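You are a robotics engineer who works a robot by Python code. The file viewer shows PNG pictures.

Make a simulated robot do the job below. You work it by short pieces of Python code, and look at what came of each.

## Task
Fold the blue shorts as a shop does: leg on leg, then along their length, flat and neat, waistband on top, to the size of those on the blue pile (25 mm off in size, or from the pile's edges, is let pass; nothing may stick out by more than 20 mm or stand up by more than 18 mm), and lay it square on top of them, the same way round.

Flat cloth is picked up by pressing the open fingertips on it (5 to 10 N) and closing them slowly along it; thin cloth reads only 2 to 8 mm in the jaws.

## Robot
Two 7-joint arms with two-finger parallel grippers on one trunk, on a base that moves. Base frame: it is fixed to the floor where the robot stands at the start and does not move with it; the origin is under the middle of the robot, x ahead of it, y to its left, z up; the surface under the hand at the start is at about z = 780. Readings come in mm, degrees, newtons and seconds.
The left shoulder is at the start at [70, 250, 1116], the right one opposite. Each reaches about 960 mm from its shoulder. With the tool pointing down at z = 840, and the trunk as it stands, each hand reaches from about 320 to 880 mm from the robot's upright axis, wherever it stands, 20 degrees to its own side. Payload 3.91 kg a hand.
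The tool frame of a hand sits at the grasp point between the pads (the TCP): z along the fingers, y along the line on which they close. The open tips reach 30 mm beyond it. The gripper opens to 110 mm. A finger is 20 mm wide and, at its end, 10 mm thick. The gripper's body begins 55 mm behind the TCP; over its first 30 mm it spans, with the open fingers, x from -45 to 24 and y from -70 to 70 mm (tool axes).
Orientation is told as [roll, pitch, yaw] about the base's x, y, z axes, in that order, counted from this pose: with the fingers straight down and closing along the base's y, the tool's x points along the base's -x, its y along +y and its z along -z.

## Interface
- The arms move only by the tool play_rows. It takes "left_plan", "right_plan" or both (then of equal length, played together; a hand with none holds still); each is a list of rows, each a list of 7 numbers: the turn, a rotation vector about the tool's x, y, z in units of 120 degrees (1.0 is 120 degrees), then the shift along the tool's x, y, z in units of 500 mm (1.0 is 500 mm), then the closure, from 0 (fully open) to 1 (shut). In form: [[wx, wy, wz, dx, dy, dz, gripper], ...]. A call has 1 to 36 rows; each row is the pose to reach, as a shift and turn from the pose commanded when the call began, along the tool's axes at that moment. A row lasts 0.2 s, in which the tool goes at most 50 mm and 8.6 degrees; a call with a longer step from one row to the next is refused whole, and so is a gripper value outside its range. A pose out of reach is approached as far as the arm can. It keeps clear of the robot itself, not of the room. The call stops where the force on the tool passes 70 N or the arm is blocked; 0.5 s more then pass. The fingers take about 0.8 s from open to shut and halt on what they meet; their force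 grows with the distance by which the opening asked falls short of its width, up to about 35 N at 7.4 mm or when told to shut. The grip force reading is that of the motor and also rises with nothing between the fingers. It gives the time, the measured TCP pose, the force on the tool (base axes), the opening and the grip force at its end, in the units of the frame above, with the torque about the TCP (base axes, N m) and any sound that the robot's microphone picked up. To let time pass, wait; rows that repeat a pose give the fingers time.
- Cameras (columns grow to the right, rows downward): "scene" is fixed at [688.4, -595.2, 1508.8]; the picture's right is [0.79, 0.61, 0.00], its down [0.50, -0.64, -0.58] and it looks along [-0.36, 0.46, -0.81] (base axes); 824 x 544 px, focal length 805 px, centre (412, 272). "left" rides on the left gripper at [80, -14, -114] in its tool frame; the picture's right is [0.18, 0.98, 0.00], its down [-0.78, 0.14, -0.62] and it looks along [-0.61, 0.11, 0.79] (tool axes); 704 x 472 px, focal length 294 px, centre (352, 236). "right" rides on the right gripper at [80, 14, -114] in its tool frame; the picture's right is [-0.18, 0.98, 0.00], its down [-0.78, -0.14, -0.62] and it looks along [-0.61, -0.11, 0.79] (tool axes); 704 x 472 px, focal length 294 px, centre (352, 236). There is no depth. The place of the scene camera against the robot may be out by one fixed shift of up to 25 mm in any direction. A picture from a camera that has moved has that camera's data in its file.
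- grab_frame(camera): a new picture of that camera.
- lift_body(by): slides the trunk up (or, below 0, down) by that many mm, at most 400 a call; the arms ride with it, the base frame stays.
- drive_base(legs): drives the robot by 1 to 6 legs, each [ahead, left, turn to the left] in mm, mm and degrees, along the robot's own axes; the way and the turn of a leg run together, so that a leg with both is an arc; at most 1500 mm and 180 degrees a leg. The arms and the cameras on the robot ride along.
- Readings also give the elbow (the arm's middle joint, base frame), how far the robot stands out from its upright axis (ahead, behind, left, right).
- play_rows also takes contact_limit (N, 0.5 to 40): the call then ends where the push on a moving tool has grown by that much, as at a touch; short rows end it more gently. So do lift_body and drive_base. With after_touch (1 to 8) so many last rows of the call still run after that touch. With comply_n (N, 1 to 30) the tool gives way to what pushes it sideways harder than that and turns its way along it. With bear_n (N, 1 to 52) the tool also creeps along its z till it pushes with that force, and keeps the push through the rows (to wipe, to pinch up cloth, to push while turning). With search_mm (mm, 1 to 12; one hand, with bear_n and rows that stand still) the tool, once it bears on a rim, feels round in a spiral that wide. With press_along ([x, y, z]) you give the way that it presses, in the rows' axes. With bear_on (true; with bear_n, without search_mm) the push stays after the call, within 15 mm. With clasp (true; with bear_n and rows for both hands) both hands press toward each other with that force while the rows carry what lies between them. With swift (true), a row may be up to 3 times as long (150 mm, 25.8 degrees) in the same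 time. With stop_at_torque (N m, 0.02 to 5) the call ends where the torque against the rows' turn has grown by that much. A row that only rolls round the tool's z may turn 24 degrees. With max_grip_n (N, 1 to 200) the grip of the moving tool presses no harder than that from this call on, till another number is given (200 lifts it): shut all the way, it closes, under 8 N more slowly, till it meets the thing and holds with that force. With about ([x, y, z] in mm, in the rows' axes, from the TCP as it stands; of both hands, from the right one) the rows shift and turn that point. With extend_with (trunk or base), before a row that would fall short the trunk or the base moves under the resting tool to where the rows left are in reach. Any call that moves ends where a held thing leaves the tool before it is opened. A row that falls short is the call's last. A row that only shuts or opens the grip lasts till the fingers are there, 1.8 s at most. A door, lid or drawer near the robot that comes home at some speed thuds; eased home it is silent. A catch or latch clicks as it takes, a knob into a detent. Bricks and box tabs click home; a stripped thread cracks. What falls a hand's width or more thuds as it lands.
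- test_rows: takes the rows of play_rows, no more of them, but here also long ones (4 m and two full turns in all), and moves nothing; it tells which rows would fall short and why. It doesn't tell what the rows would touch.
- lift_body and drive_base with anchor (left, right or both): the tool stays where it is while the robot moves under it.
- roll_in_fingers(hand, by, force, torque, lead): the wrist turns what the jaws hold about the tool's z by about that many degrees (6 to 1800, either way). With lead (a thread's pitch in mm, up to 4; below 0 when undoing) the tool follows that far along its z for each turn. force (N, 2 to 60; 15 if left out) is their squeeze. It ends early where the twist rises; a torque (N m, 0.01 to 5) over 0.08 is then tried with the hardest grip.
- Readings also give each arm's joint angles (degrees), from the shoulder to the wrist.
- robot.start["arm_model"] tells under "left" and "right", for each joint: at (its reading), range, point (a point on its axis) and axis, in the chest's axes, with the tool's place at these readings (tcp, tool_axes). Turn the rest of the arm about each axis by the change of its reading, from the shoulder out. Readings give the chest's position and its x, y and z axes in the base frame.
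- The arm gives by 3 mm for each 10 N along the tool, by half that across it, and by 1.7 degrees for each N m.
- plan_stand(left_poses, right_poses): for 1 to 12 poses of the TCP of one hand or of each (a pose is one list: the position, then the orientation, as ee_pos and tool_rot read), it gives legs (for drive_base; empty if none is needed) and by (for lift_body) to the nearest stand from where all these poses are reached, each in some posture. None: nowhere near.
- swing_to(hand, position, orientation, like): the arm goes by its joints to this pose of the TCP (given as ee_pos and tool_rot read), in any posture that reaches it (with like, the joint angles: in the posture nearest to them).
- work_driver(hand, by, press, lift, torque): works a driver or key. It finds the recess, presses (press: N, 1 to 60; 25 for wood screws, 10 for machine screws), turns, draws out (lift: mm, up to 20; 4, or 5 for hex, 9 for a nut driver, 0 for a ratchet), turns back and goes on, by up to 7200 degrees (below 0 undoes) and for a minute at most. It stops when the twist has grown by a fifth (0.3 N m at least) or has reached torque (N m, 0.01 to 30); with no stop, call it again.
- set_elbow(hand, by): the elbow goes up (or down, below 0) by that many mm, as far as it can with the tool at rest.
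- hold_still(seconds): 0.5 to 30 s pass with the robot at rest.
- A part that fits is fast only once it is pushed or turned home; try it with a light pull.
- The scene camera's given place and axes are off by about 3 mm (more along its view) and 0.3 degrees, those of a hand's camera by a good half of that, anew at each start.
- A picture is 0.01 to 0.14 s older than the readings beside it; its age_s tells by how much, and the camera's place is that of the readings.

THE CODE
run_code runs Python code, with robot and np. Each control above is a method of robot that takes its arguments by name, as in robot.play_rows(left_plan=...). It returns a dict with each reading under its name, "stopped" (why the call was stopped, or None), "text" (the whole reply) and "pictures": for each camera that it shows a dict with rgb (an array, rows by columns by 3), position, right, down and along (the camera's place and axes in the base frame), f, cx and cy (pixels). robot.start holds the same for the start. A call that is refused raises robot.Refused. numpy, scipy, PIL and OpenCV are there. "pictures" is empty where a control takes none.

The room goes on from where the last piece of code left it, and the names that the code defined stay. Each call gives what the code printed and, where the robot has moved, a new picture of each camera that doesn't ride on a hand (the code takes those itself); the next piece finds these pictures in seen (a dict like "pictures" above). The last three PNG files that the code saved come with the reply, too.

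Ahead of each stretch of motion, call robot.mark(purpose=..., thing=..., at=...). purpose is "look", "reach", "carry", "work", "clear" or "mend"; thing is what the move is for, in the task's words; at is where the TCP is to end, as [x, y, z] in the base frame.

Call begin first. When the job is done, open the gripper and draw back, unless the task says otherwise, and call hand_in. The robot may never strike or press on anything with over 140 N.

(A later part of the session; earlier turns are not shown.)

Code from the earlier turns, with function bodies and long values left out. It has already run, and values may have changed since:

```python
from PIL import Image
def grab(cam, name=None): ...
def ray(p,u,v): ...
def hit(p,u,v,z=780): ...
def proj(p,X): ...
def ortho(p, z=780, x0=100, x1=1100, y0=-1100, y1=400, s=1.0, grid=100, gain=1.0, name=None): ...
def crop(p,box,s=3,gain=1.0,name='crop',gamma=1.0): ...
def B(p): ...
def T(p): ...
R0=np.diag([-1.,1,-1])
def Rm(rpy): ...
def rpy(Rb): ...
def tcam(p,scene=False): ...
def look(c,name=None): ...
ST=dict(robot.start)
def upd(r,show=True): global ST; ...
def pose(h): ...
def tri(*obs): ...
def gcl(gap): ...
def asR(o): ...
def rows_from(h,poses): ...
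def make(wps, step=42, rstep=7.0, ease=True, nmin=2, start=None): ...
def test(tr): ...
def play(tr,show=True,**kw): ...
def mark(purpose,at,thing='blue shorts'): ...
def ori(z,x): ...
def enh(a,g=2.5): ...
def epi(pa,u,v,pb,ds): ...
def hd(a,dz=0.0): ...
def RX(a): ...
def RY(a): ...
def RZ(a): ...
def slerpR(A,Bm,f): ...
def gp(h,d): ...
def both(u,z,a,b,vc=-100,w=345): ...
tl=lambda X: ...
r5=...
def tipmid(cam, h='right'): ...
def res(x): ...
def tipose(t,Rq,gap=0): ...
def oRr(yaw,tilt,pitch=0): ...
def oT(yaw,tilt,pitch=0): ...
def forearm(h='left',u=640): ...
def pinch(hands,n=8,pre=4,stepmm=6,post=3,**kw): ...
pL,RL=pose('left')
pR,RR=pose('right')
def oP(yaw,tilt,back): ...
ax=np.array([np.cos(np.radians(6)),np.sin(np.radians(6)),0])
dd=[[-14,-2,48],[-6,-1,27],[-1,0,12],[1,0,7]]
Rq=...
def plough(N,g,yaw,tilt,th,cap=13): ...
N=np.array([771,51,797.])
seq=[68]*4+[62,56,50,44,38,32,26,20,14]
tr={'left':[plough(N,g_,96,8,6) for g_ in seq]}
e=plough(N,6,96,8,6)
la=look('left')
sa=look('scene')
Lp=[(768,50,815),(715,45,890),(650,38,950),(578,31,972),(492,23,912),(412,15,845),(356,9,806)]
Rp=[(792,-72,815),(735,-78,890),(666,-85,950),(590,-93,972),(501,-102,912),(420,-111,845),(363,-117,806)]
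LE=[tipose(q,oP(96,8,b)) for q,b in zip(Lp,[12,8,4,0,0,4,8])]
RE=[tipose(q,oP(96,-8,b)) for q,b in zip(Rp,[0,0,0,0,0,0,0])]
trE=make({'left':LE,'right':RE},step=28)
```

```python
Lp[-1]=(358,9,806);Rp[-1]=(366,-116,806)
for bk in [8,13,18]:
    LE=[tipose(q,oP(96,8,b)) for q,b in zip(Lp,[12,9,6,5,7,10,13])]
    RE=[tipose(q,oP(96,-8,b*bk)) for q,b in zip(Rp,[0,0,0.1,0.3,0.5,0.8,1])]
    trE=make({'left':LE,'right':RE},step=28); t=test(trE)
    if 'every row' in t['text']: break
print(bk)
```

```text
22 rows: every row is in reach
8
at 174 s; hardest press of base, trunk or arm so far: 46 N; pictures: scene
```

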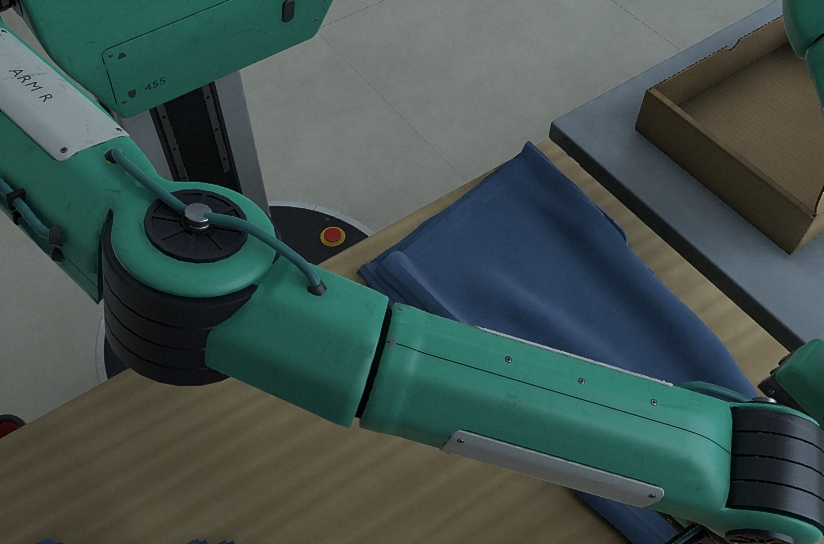

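```python
RE=[tipose(q,oP(96,-8,b*13)) for q,b in zip(Rp,[0,0,0.1,0.3,0.5,0.8,1])]
mark('work',LE[-1][0])
play(make({'left':LE[:4],'right':RE[:4]},step=30))
la=look('left','left'); ra=look('right','right')
```

```text
t 176.6 stopped: None
  left [578.   34.7 997.3] [ 5.2  7.8 96.9] F [ 0.4 -1.3 -0.6] gap 8.1 gf 33.6 j [123, 44, -120, 110, -62, 72, -28] elb [ 381.  358. 1269.]
  right [ 592.5  -97.1 1001.5] [ 3.6 -8.  95.3] F [-0.2  1.7 -0.4] gap 7.0 gf 28.6 j [108, 13, -101, 92, -66, 76, 160] elb [ 498. -476. 1234.]
at 177 s; hardest press of base, trunk or arm so far: 46 N; pictures: scene, left.png, right.png
```

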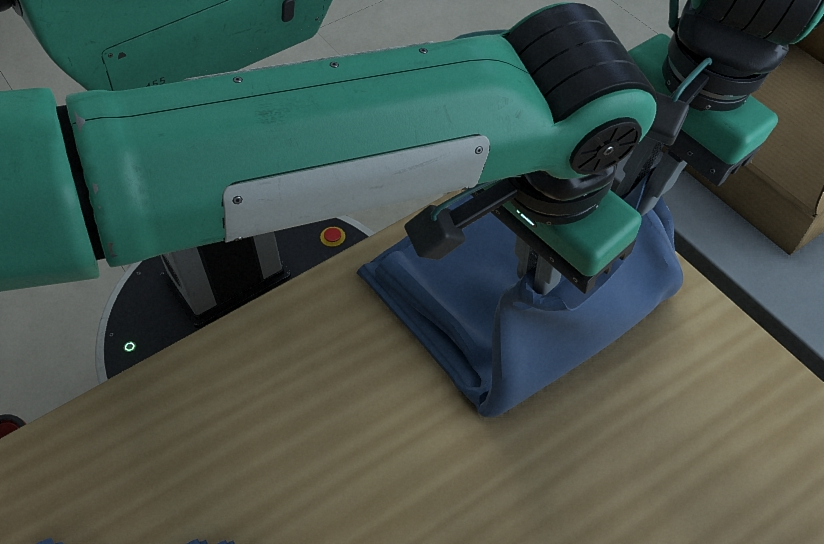

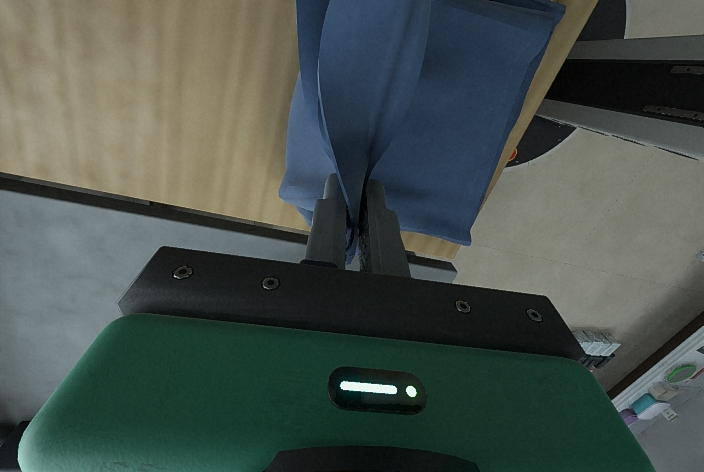

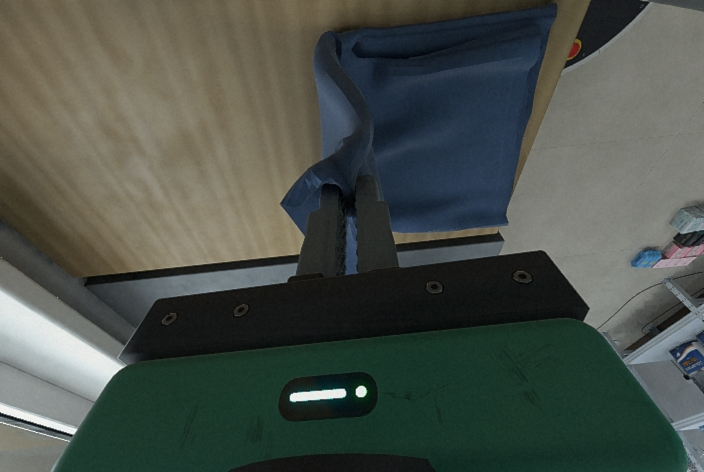

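```python
tr=make({'left':LE[4:],'right':RE[4:]},step=28); t=test(tr)
if 'every row' in t['text']:
    play(tr); la=look('left','left'); ra=look('right','right'); sa=look('scene')
    ortho(sa,z=797,x0=250,x1=700,y0=-250,y1=200,s=2,grid=50,gain=1.8,name='o_scene')
```

```text
12 rows: every row is in reach
t 179.9 stopped: None
  left [365.1  13.4 833.9] [12.8  8.1 97.6] F [ 0.9 -3.5  0. ] gap 8.1 gf 33.3 j [105, 48, -127, 141, -91, 57, 3] elb [ 396.  380. 1174.]
  right [ 371.6 -119.7  836.1] [13.3 -8.  94.3] F [0.5 4.2 1.3] gap 7.0 gf 28.9 j [122, -4, -133, 123, -56, 28, 174] elb [ 468. -364. 1314.]
at 180 s; hardest press of base, trunk or arm so far: 46 N; pictures: scene, left.png, right.png, o_scene.png
```

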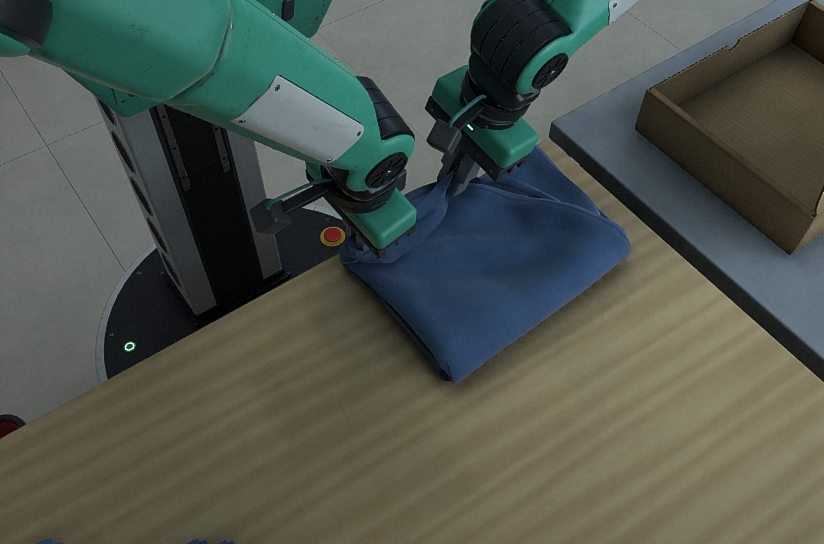

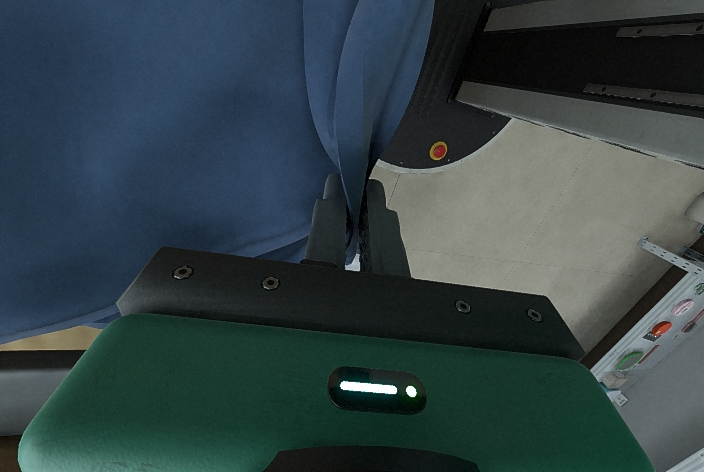

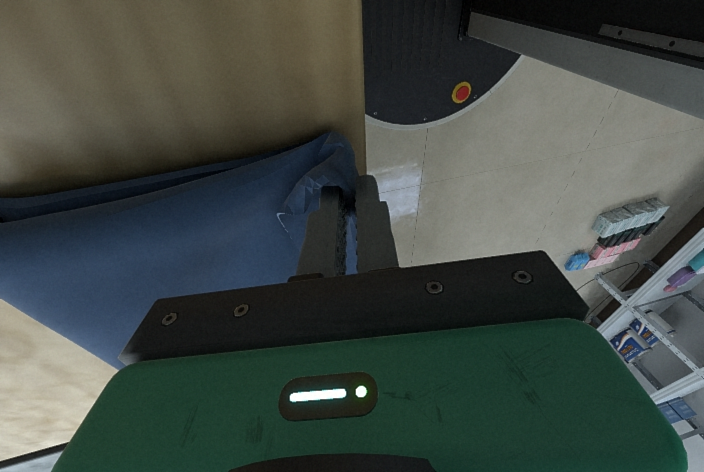

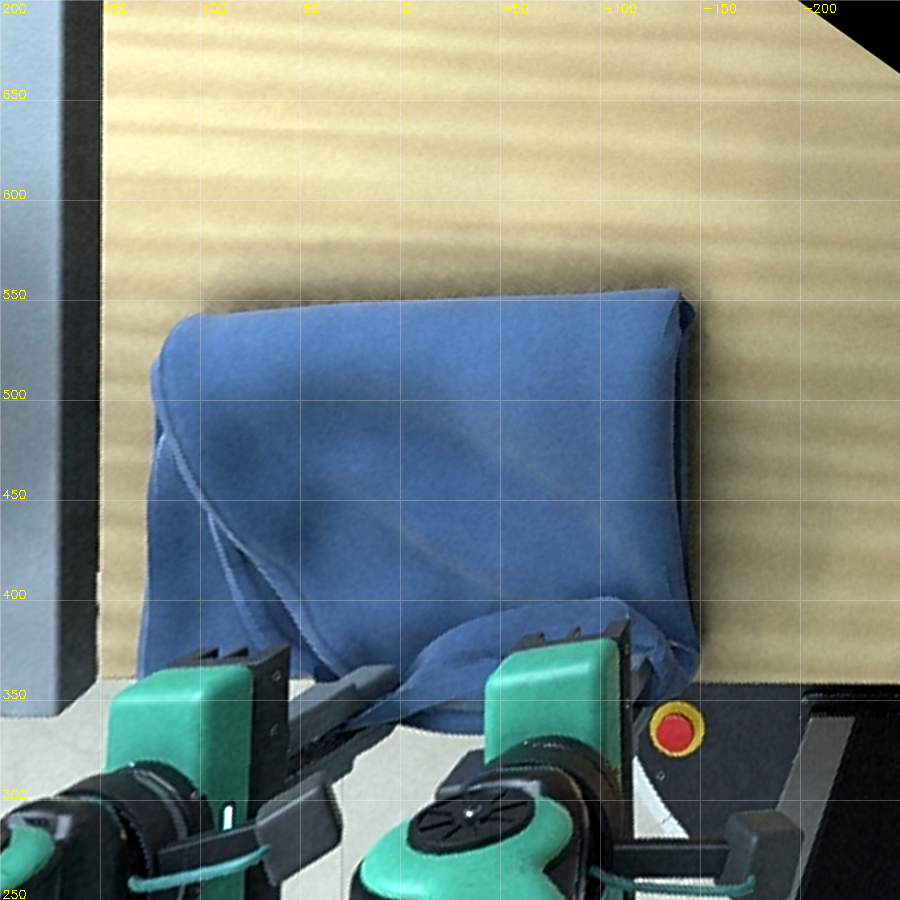

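```python
def stroke(bkR,dist):
    Ls=[];Rs=[]
    for du,g_,z in [(0,0,802),(0,22,802),(-0.3,24,802),(-0.65,24,801),(-1,24,801),(-1,24,820)]:
        f=-du
        Ls.append(tipose([358+du*dist,8+du*dist*0.1,z],oP(96,8,13+f*(bkR-13)),g_))
        Rs.append(tipose([366+du*dist,-114+du*dist*0.1,z],oP(96+4*f,-8,13+f*(bkR-13)),g_))
    return {'left':[(p,R_,gcl(g_)) for p,R_,g_ in Ls],'right':[(p,R_,gcl(g_)) for p,R_,g_ in Rs]}
for b,d_ in [(13,45),(20,45),(25,50)]: print(b,d_); test(stroke(b,d_))
```

```text
13 45
6 rows: left hand would fall short: row 5, 6 (row 5: joint 4 at its end (1 is at the shoulder); short by 17.0 mm and 0.0 degrees; the last pose is in reach with the trunk moved by 100.0 mm; with extend_with the robot looks for a place from which the rows are in reach)
20 45
6 rows: every row is in reach
25 50
6 rows: every row is in reach
at 180 s; hardest press of base, trunk or arm so far: 46 N; pictures: scene
```

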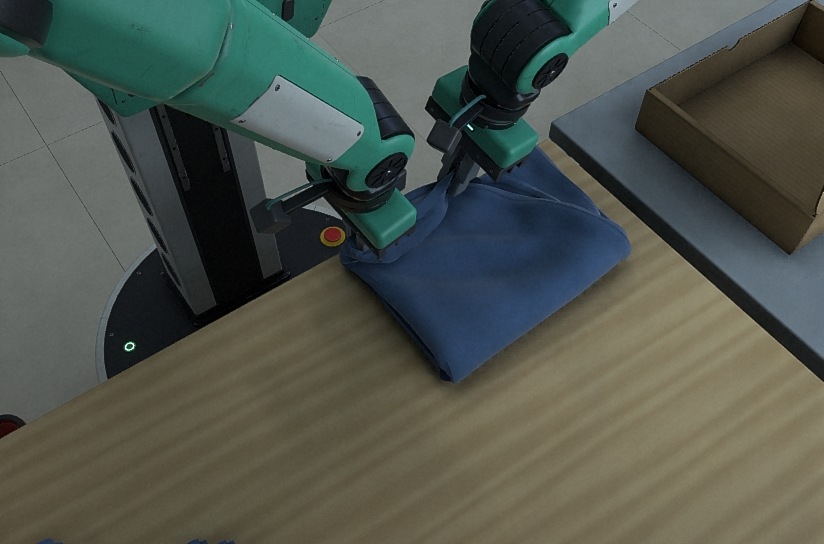

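```python
tr=stroke(20,45)
nxt=make({'left':[tipose([400,45,880],oP(96,4,12),50),tipose([520,88,880],oP(95,0,8),76)],
          'right':[tipose([410,-115,880],oP(98,-4,12),50),tipose([535,-108,880],oP(94,0,8),76)]},start={h:tr[h][-1] for h in tr},step=36)
for h in tr: tr[h]+=nxt[h]
t=test(tr)
if 'every row' in t['text']:
    mark('clear',tr['left'][-1][0]); play(tr); la=look('left','left'); ra=look('right','right'); sa=look('scene')
    o1=ortho(la,z=797,x0=250,x1=650,y0=-200,y1=200,s=2,grid=50,gain=1.8);o2=ortho(ra,z=797,x0=250,x1=650,y0=-200,y1=200,s=2,grid=50,gain=1.8)
    Image.fromarray(np.hstack([o1,o2])).save('o.png')
```

```text
15 rows: every row is in reach
t 188.4 stopped: None
  left [524.7  89.2 909.7] [ 8.2 -0.4 95. ] F [-0.3  0.2  0.3] gap 74.2 gf 0.1 j [115, 50, -123, 119, -75, 75, -24] elb [ 369.  392. 1217.]
  right [ 540.1 -108.2  909.2] [ 8.2  0.5 94.1] F [-0.3 -0.4 -0.1] gap 77.0 gf 0.1 j [124, -2, -132, 99, -43, 54, 153] elb [ 460. -380. 1327.]
at 188 s; hardest press of base, trunk or arm so far: 46 N; pictures: scene, left.png, right.png, o.png
```

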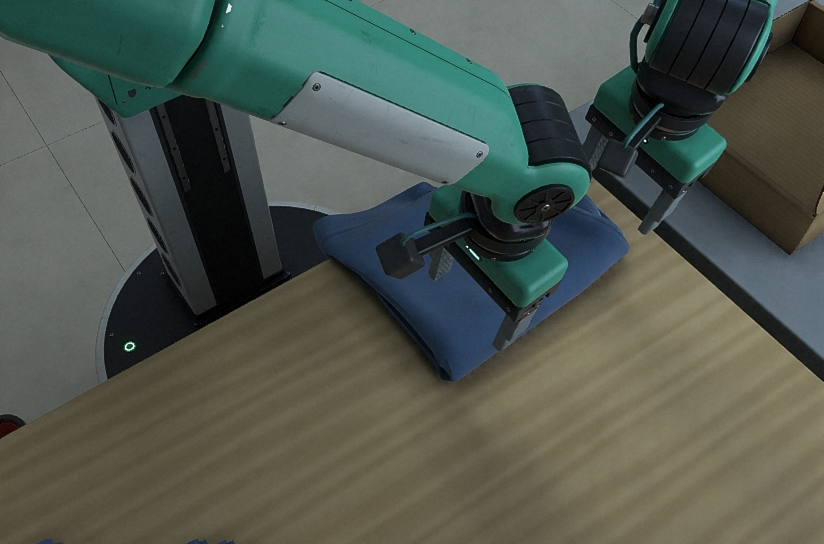

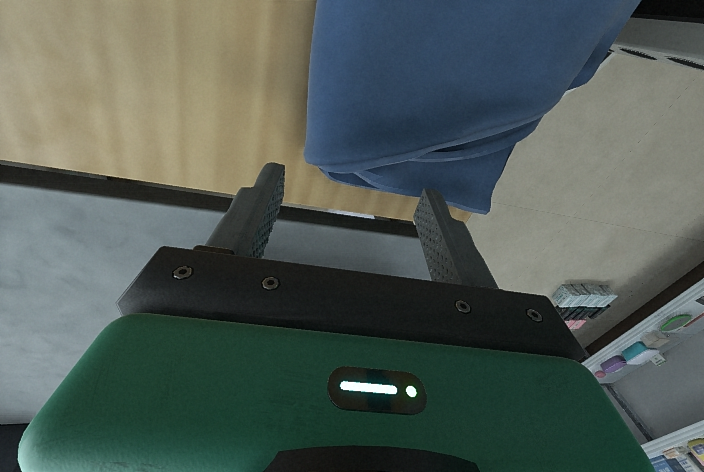

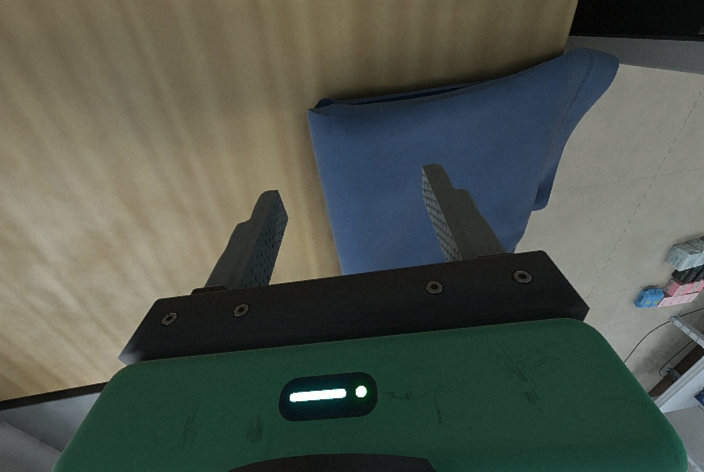

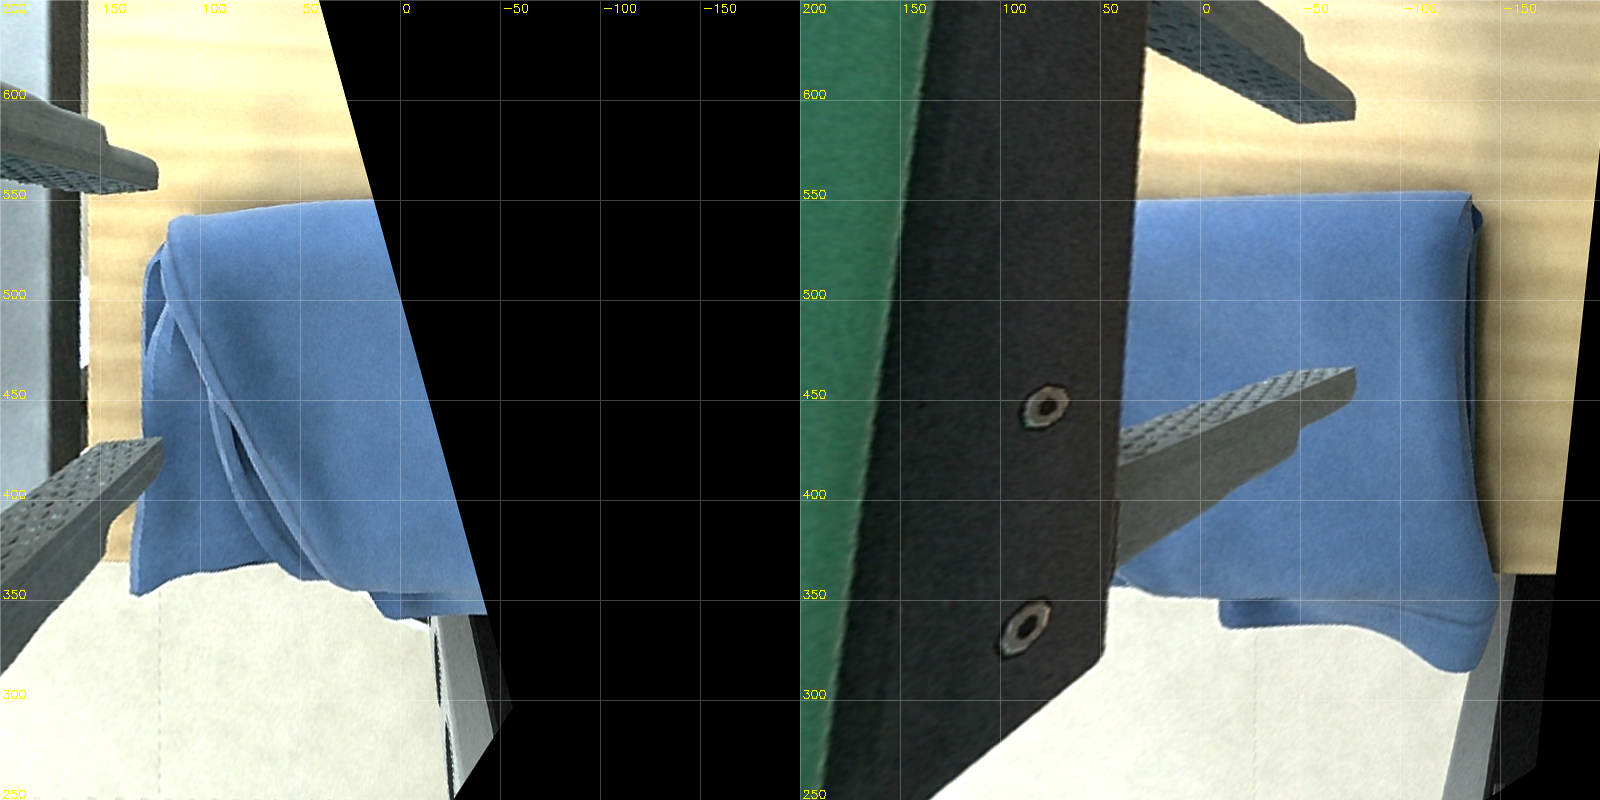

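```python
crop(ra,(280,20,660,290),3.4,2.4,'c1'); crop(sa,(290,170,660,400),3.5,2.2,'c2')
print('fold R',tri((ra,308,111),(sa,453,381)))
print('fold L',tri((la,306,160),(sa,629,252)))
print('waist R',tri((ra,617,58),(sa,316,222)))
print('band line R',tri((ra,588,49),(sa,324,252)))
print('waist L low',tri((ra,535,210),(la,567,92),(sa,420,183)))
```

```text
fold R (array([ 552.3, -136. ,  794.8]), [[0.3, -3.7], [2.4, -1.0]])
fold L (array([537.4, 115.9, 788.4]), [[1.9, -1.8], [2.0, -0.2]])
waist R (array([ 285.1, -131.5,  765. ]), [[0.1, 0.3], [-0.1, 0.2]])
band line R (array([ 332.3, -147.5,  778.5]), [[-4.0, -4.1], [0.9, -3.9]])
waist L low (array([303.7,  17.3, 750.8]), [[3.9, -6.9], [5.0, 0.3], [9.2, 0.7]])
at 188 s; hardest press of base, trunk or arm so far: 46 N; pictures: c1.png, c2.png
```

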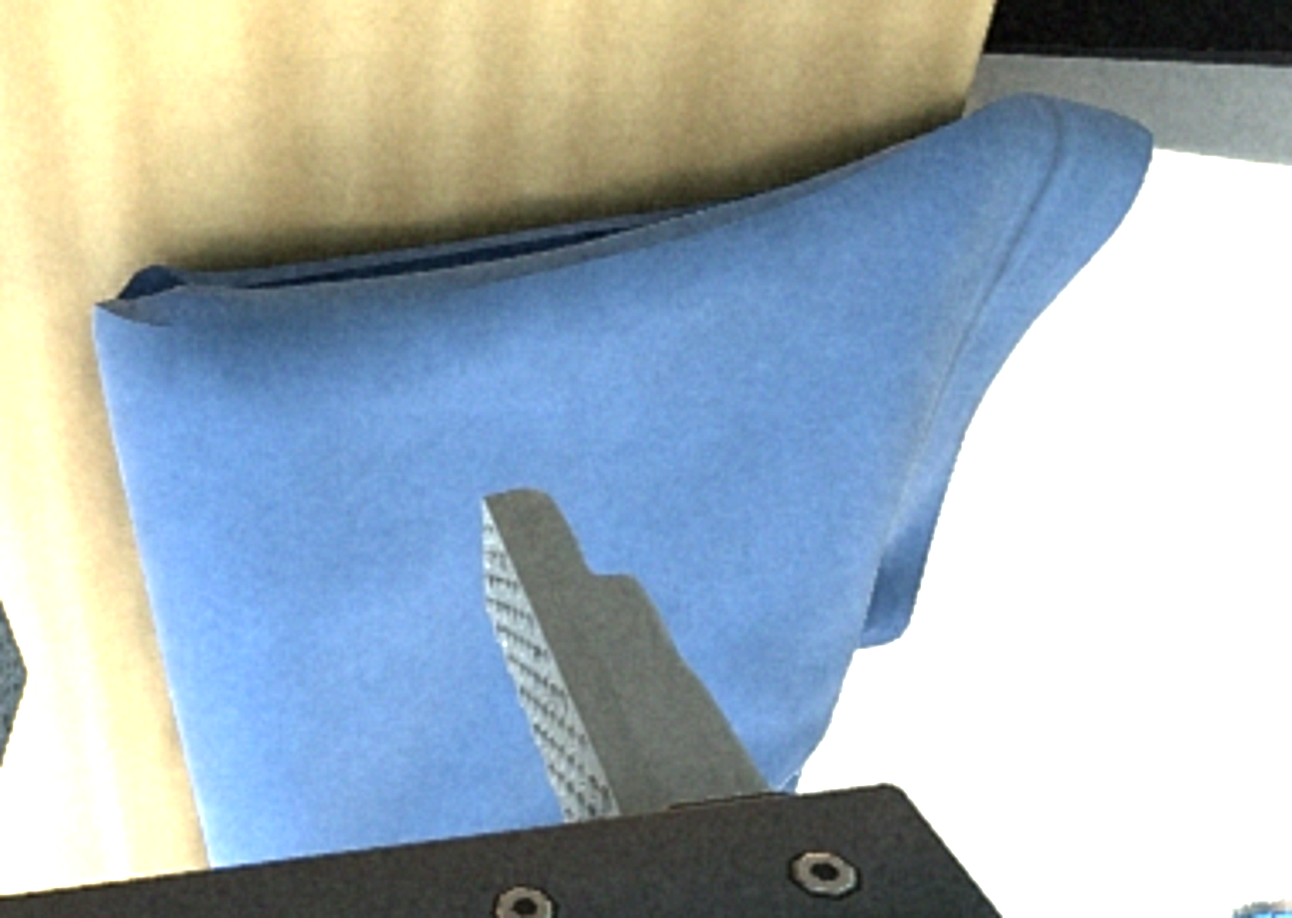

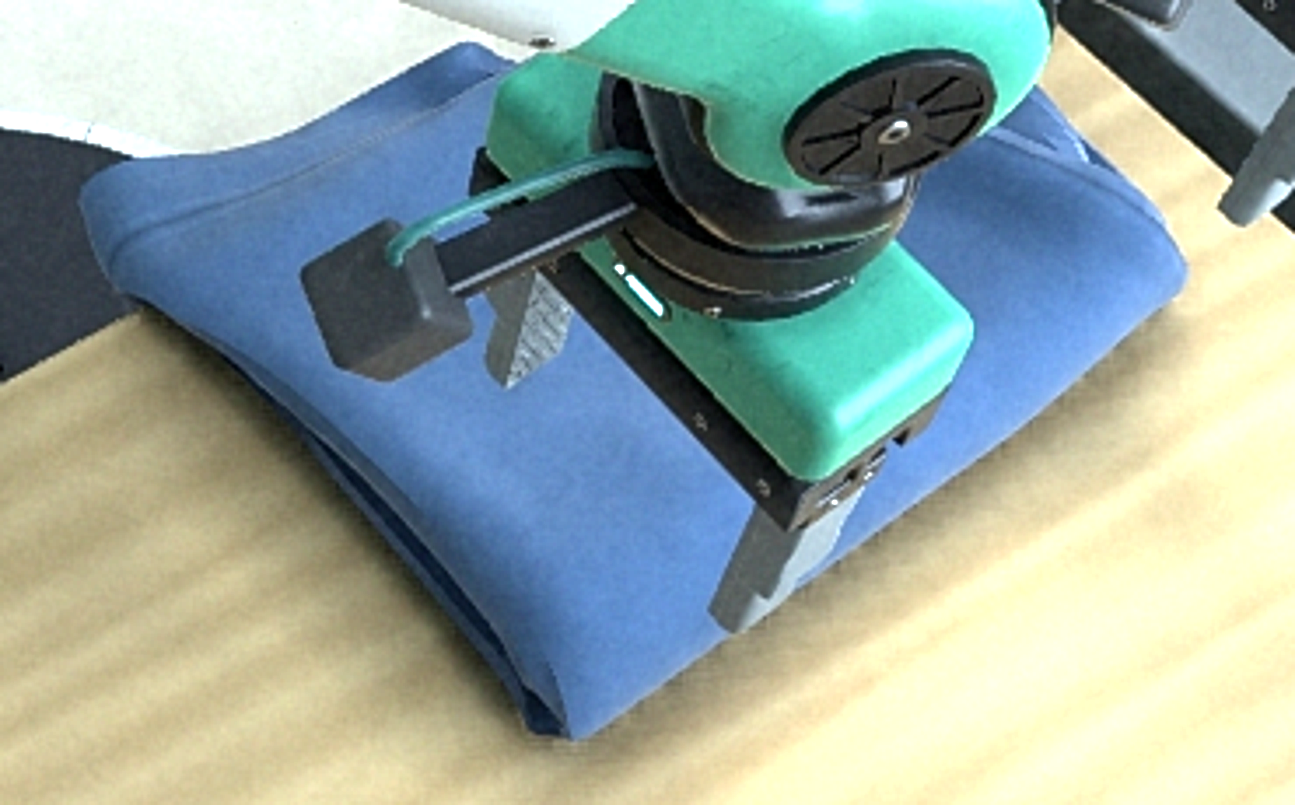

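```python
NL=np.array([500,89,808.]); NR=np.array([511,-107,808.])
pl_=lambda N,g_: plough(N,g_,94,0,12,cap=15)
mark('reach',pl_(NL,8)[0])
fx=lambda e,g_:(e[0],e[1],g_)
tr=make({'left':[fx(pl_(NL+[0,0,25],58),58),fx(pl_(NL,58),58)],'right':[fx(pl_(NR+[0,0,25],58),58),fx(pl_(NR,58),58)]},step=24)
t=test(tr)
if 'every row' in t['text']:
    play(tr); la=look('left'); ra=look('right')
    crop(la,(200,60,560,280),3.4,2.0,'c1'); crop(ra,(200,60,560,280),3.4,2.4,'c2')
```

```text
5 rows: every row is in reach
t 189.9 stopped: None
  left [533.6  91.6 831.9] [10.2  0.3 94.1] F [-0.1  0.3  0.7] gap 58.3 gf 0.1 j [106, 48, -126, 114, -80, 68, -27] elb [ 393.  381. 1181.]
  right [ 544.7 -104.2  832.4] [10.4 -0.4 94.1] F [-0.5 -0.   0.5] gap 57.8 gf 0.2 j [116, -4, -136, 95, -45, 49, 152] elb [ 488. -361. 1274.]
at 190 s; hardest press of base, trunk or arm so far: 46 N; pictures: scene, c1.png, c2.png
```

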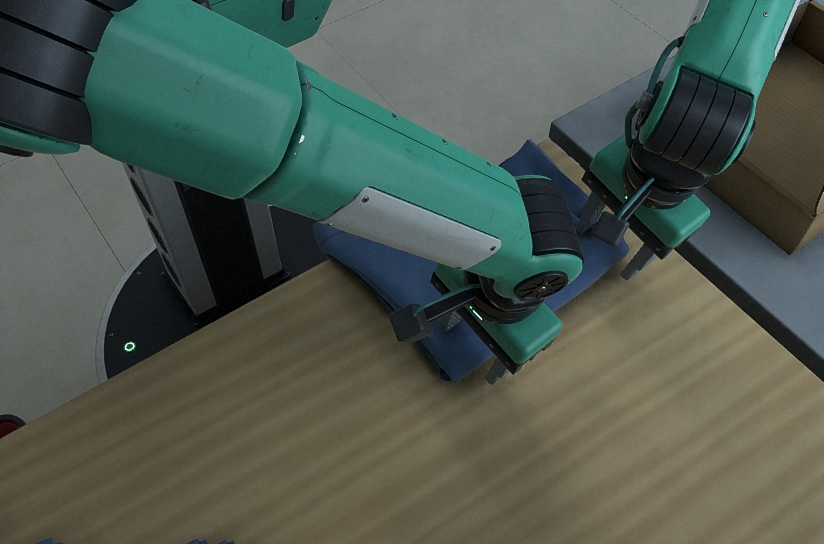

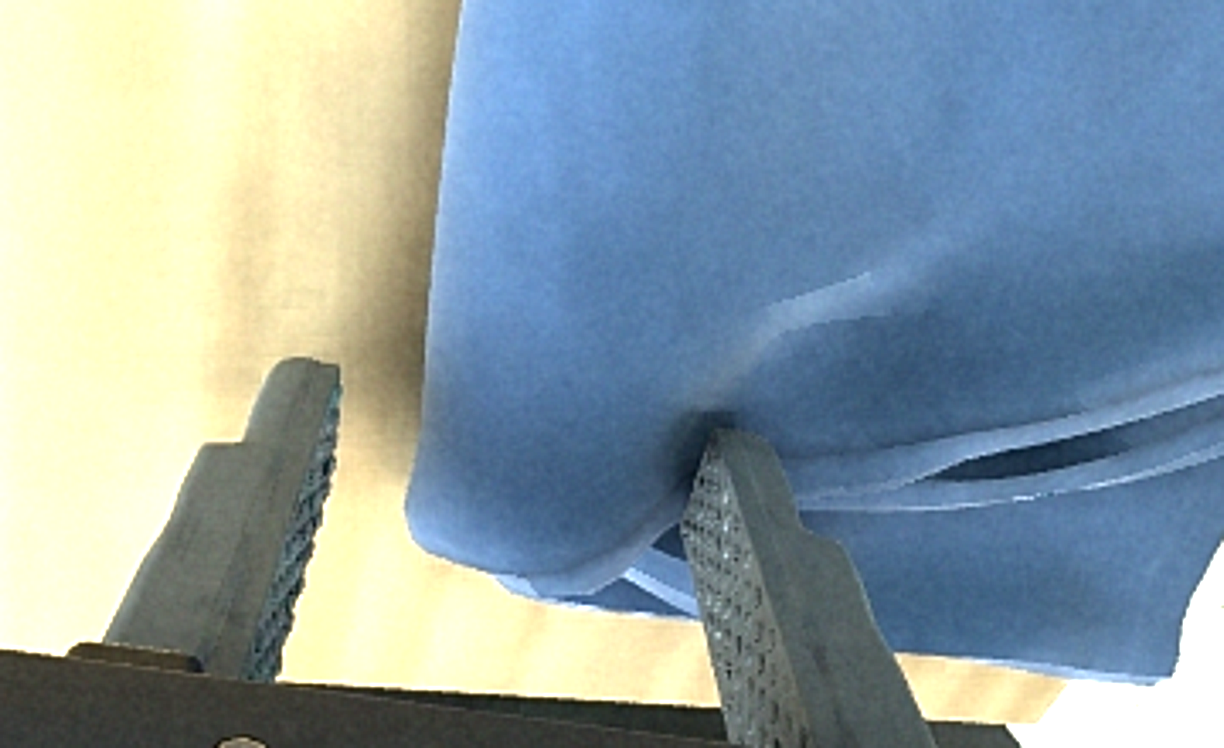

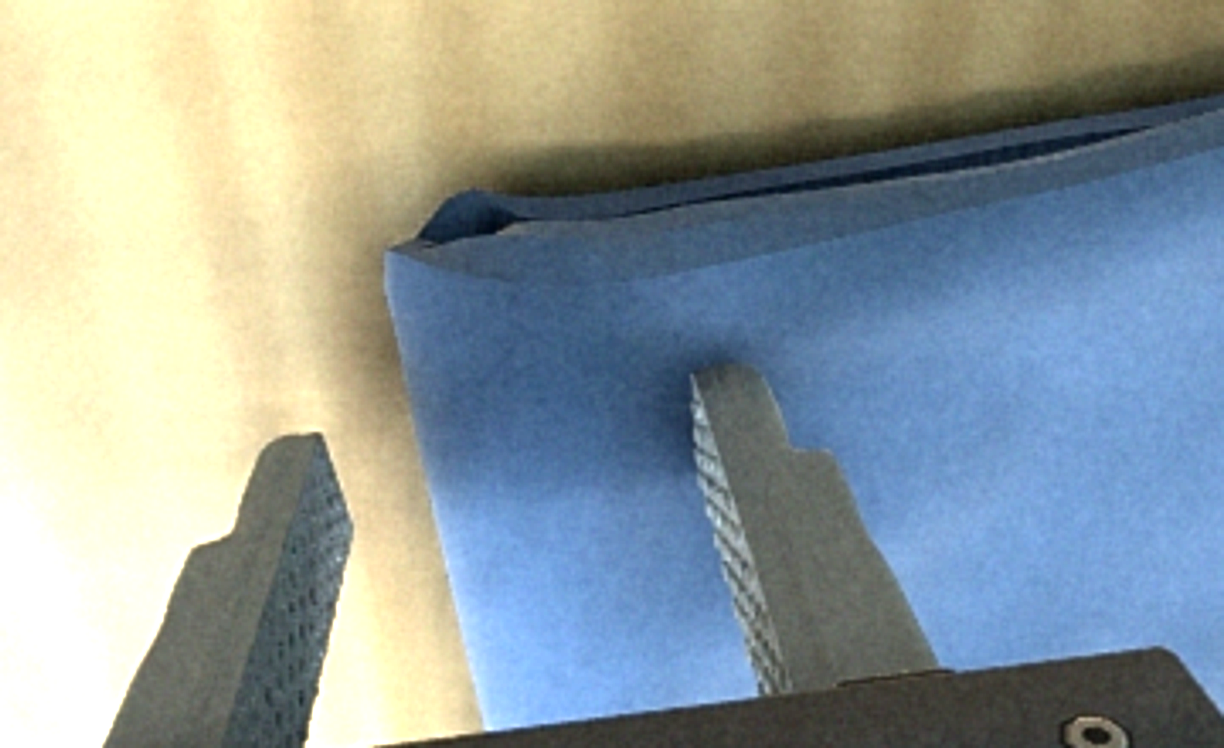

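```python
NL2=NL+[0.5,-6,0]
seq=[58]*6+[52,46,40,34,28,22]
tr={'left':[pl_(NL2+[0,0,-min(i,3)*2],g_) for i,g_ in enumerate(seq)],'right':[pl_(NR+[0,0,-min(i,3)*2],g_) for i,g_ in enumerate(seq)]}
for h,N_ in [('left',NL2),('right',NR)]:
    e=pl_(N_+[0,0,-6],12); tr[h]+=[(e[0],e[1],1.0)]*3
r=play(tr,bear_n=9)
la=look('left'); ra=look('right')
crop(la,(200,60,560,280),3.4,2.0,'c1'); crop(ra,(200,60,560,280),3.4,2.4,'c2')
```

```text
t 193.9 stopped: None
  left [512.7  82.  822.2] [14.9  0.3 93.9] F [ 2.1 -0.6 10.3] gap 11.1 gf 35.0 j [104, 47, -125, 115, -77, 70, -27] elb [ 399.  377. 1172.]
  right [ 521.6 -105.1  816.3] [15.2 -0.1 93.8] F [-0.2  2.3  8.2] gap 11.6 gf 34.5 j [113, -4, -136, 95, -43, 51, 151] elb [ 494. -361. 1257.]
at 194 s; hardest press of base, trunk or arm so far: 46 N; pictures: scene, c1.png, c2.png
```

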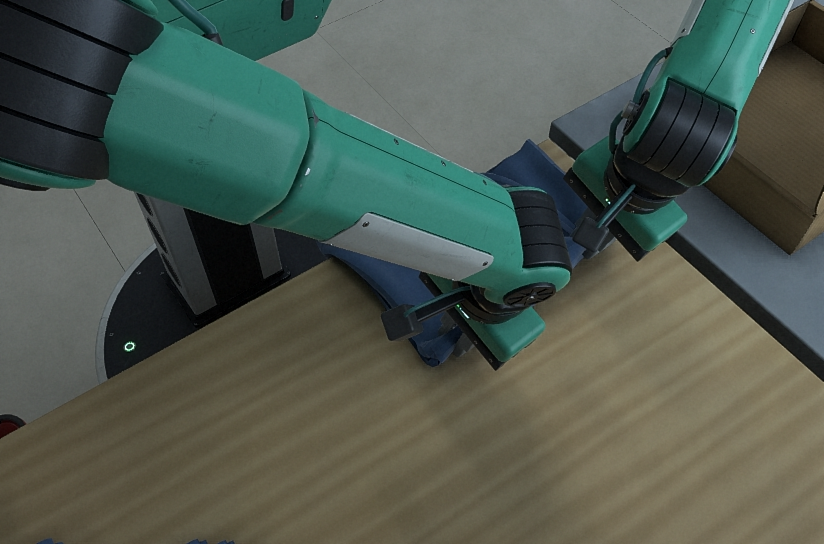

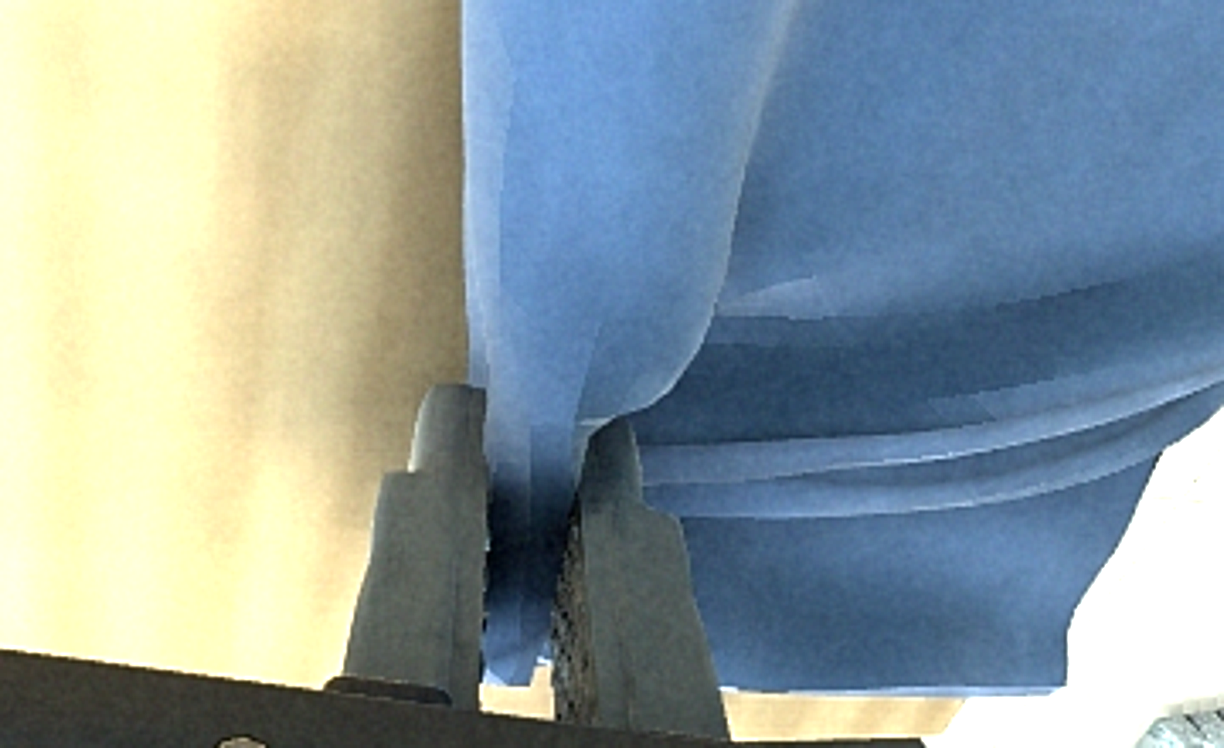

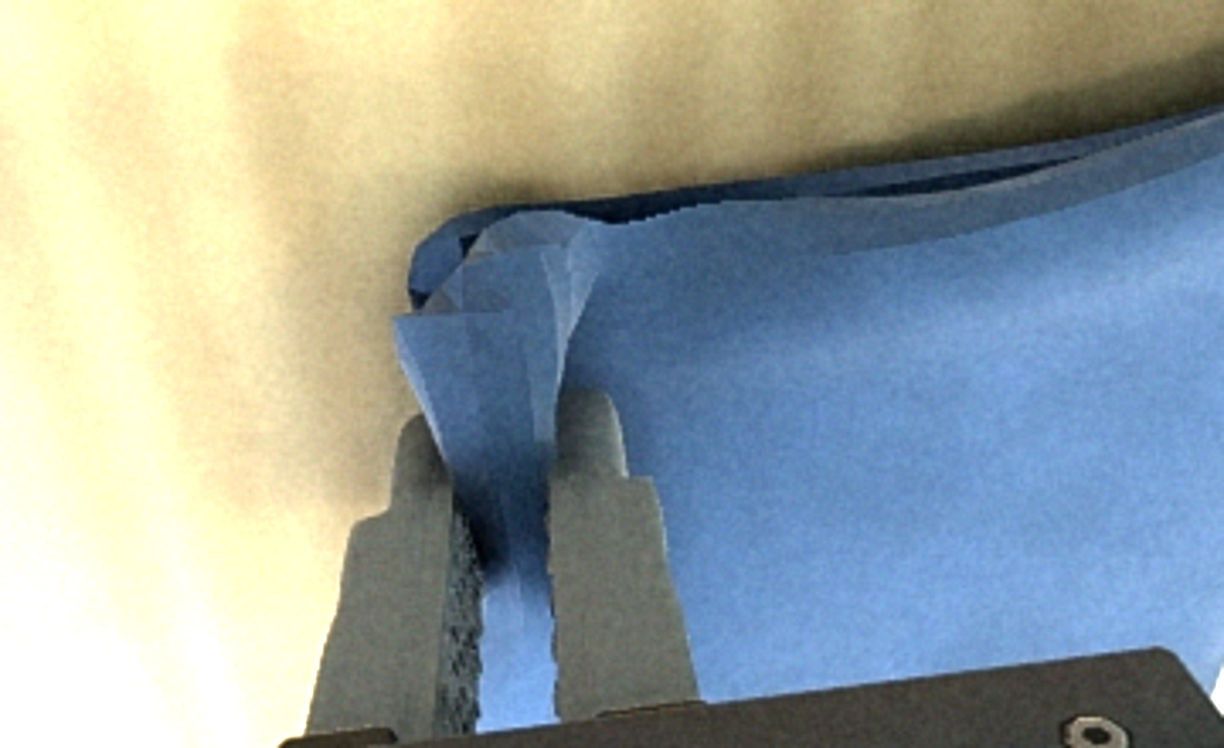

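```python
for z in [150,250,350]: print('basket',z,[hit(r5,*q,z).round()[:2] for q in [(200,279),(288,256)]],'base rim',[hit(r5,*q,z).round()[:2] for q in [(188,232),(268,150)]])
tL,tR=gp('left',30),gp('right',30); print(tL,tR,np.linalg.norm(tL-tR)); WID=np.linalg.norm((tL-tR)[:2])
def pair(mid,ang,back,gap=0,w=None):
    w=WID if w is None else w
    n=np.array([-np.sin(np.radians(ang)),np.cos(np.radians(ang)),0]); o_=oP(91+ang,0,back)
    return tipose(np.array(mid)+n*w/2,o_,gap),tipose(np.array(mid)-n*w/2,o_,gap)
def pairs(lst): 
    e=[pair(*a) for a in lst]; return {'left':[x[0] for x in e],'right':[x[1] for x in e]}
tr=make(pairs([((505,-12,850),2.8,11),((495,-30,970),2.8,4),((505,-140,1080),2.8,0)]),step=30)
t=test(tr)
if 'every row' in t['text']:
    mark('carry',tr['left'][-1][0]); play(tr); la=look('left','left'); ra=look('right','right')
```

```text
basket 150 [array([ -84., -592.]), array([ 292., -571.])] base rim [array([ -78., -388.]), array([ 305., -119.])]
basket 250 [array([ -47., -566.]), array([ 300., -547.])] base rim [array([ -41., -378.]), array([ 312., -130.])]
basket 350 [array([  -9., -540.]), array([ 308., -523.])] base rim [array([  -4., -368.]), array([ 319., -141.])]
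[505.03951376  81.32246412 793.20911503] [ 513.77260949 -105.54868735  787.34954926] 187.1668472817324
13 rows: every row is in reach
t 197.2 stopped: None
  left [ 501.   -47.6 1105.4] [ 0.5 -0.3 94. ] F [-0.2 -0.7 -0.9] gap 9.7 gf 32.2 j [130, 34, -106, 116, -57, 84, -11] elb [ 387.  302. 1331.]
  right [ 508.9 -233.3 1106.6] [ 0.1  0.4 93.9] F [-0.4  0.5 -1.2] gap 8.4 gf 35.1 j [149, 21, -129, 113, -41, 67, 148] elb [ 330. -531. 1432.]
at 198 s; hardest press of base, trunk or arm so far: 46 N; pictures: scene, left.png, right.png
```

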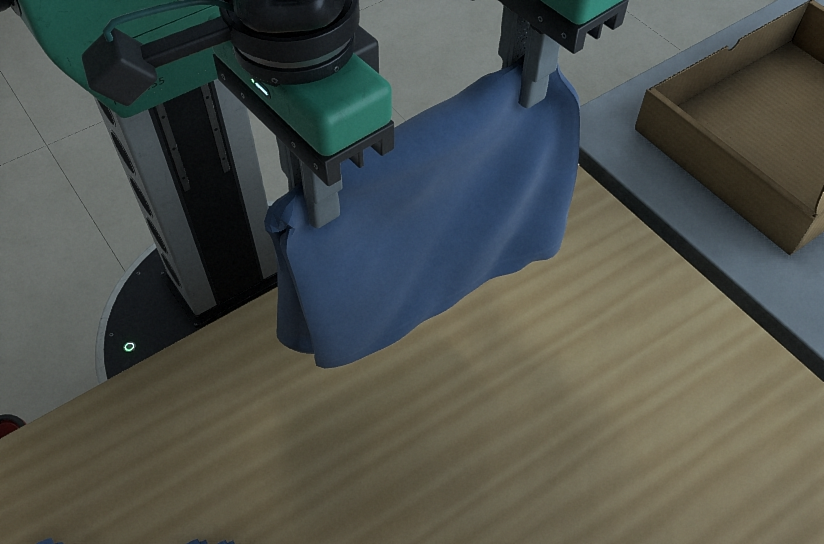

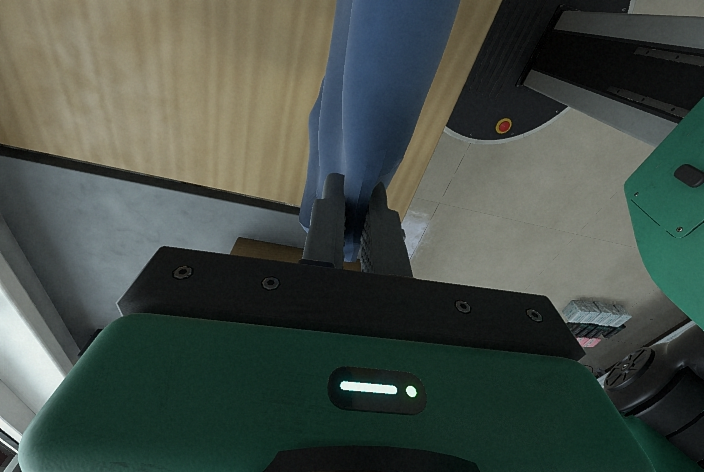

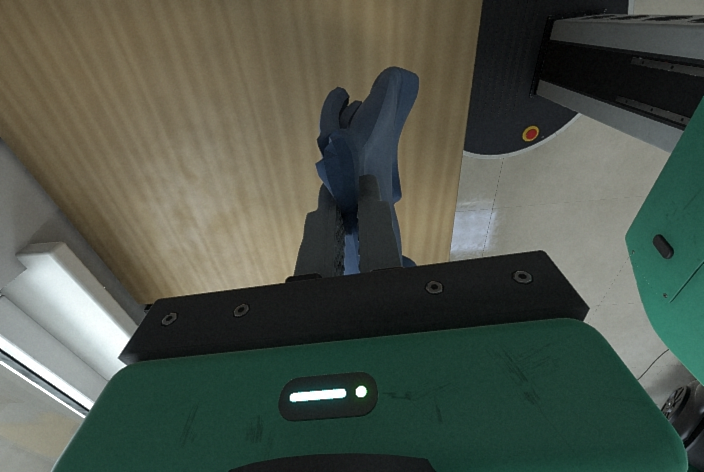

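```python
sa=look('scene')
print('waist',tri((ra,403,68),(sa,282,343)),'hem',tri((ra,337,88),(sa,320,365)))
print(T([*ST['robot x, y, heading'][:2],0]),ST['robot x, y, heading'][2]+16.5)
mark('carry',[430,-560,1100])
upd(robot.drive_base(legs=[[22,-55,-17]]))
print(T([*ST['robot x, y, heading'][:2],0]),ST['robot x, y, heading'][2]+16.5)
drag=[((425,-560,1065),-1,0),((450,-560,1010),-1,0),((530,-560,950),-1,3),((610,-560,895),-1,8),((670,-560,855),-1,12),((705,-560,840),-1,15),((750,-560,840),-1,12)]
test(make(pairs(drag),step=30))
```

```text
waist (array([ 448.2, -257.5,  844.4]), [[0.2, -2.7], [2.4, -1.4]]) hem (array([ 520.6, -255.9,  906.2]), [[-0.1, -1.7], [1.5, -1.0]])
[  50.66962364 -154.15728734    0.        ] 0.0
t 201.2 stopped: None
  left [ 526.9 -242.1 1105.1] [ 0.3 -0.4 77.1] F [-0.4 -0.5 -0.9] gap 9.5 gf 31.5 j [130, 34, -107, 116, -57, 83, -11] elb [ 519.  127. 1331.]
  right [ 479.4 -422.5 1106.8] [-0.1  0.2 76.9] F [-0.2  0.6 -1.2] gap 8.4 gf 34.7 j [149, 21, -129, 113, -41, 66, 148] elb [ 221. -654. 1432.]
[  69.60661469 -214.56656121    0.        ] -16.9
24 rows: every row is in reach
at 201 s; hardest press of base, trunk or arm so far: 46 N; pictures: scene
```

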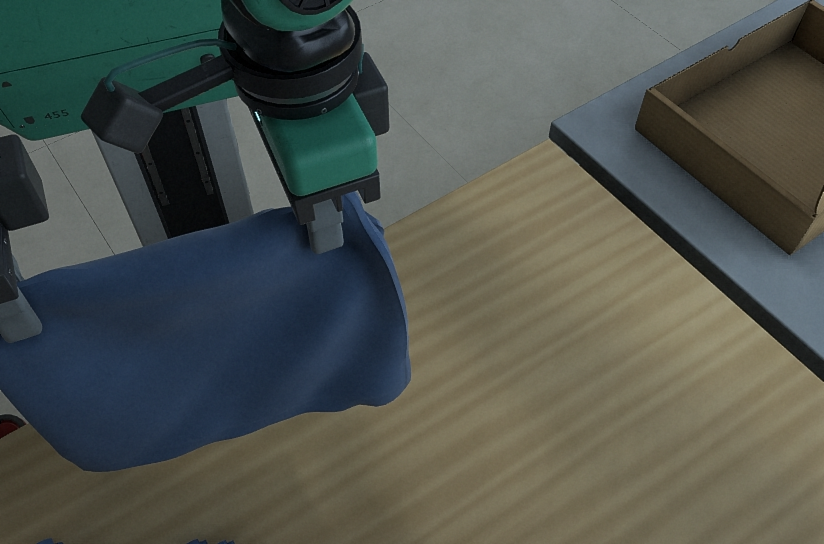

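```python
play(make(pairs([((450,-560,1078),-1,0)]),step=30))
la=look('left','left'); ra=look('right','right')
o1=ortho(la,z=822,x0=400,x1=820,y0=-760,y1=-340,s=2,grid=50,gain=1.8);o2=ortho(ra,z=822,x0=400,x1=820,y0=-760,y1=-340,s=2,grid=50,gain=2.2)
Image.fromarray(np.hstack([o1,o2])).save('o.png')
```

```text
t 205.1 stopped: None
  left [ 451.3 -466.5 1108.1] [ 0.1 -0.1 89.9] F [-0.4 -1.  -1.1] gap 9.2 gf 31.8 j [129, 0, -103, 93, -51, 78, 11] elb [ 500. -102. 1363.]
  right [ 448.5 -652.8 1107.6] [ 0.2  0.  90.1] F [-0.4  0.9 -1.2] gap 8.4 gf 35.2 j [141, 56, -124, 112, -62, 90, 121] elb [ 119. -826. 1293.]
at 206 s; hardest press of base, trunk or arm so far: 46 N; pictures: scene, left.png, right.png, o.png
```

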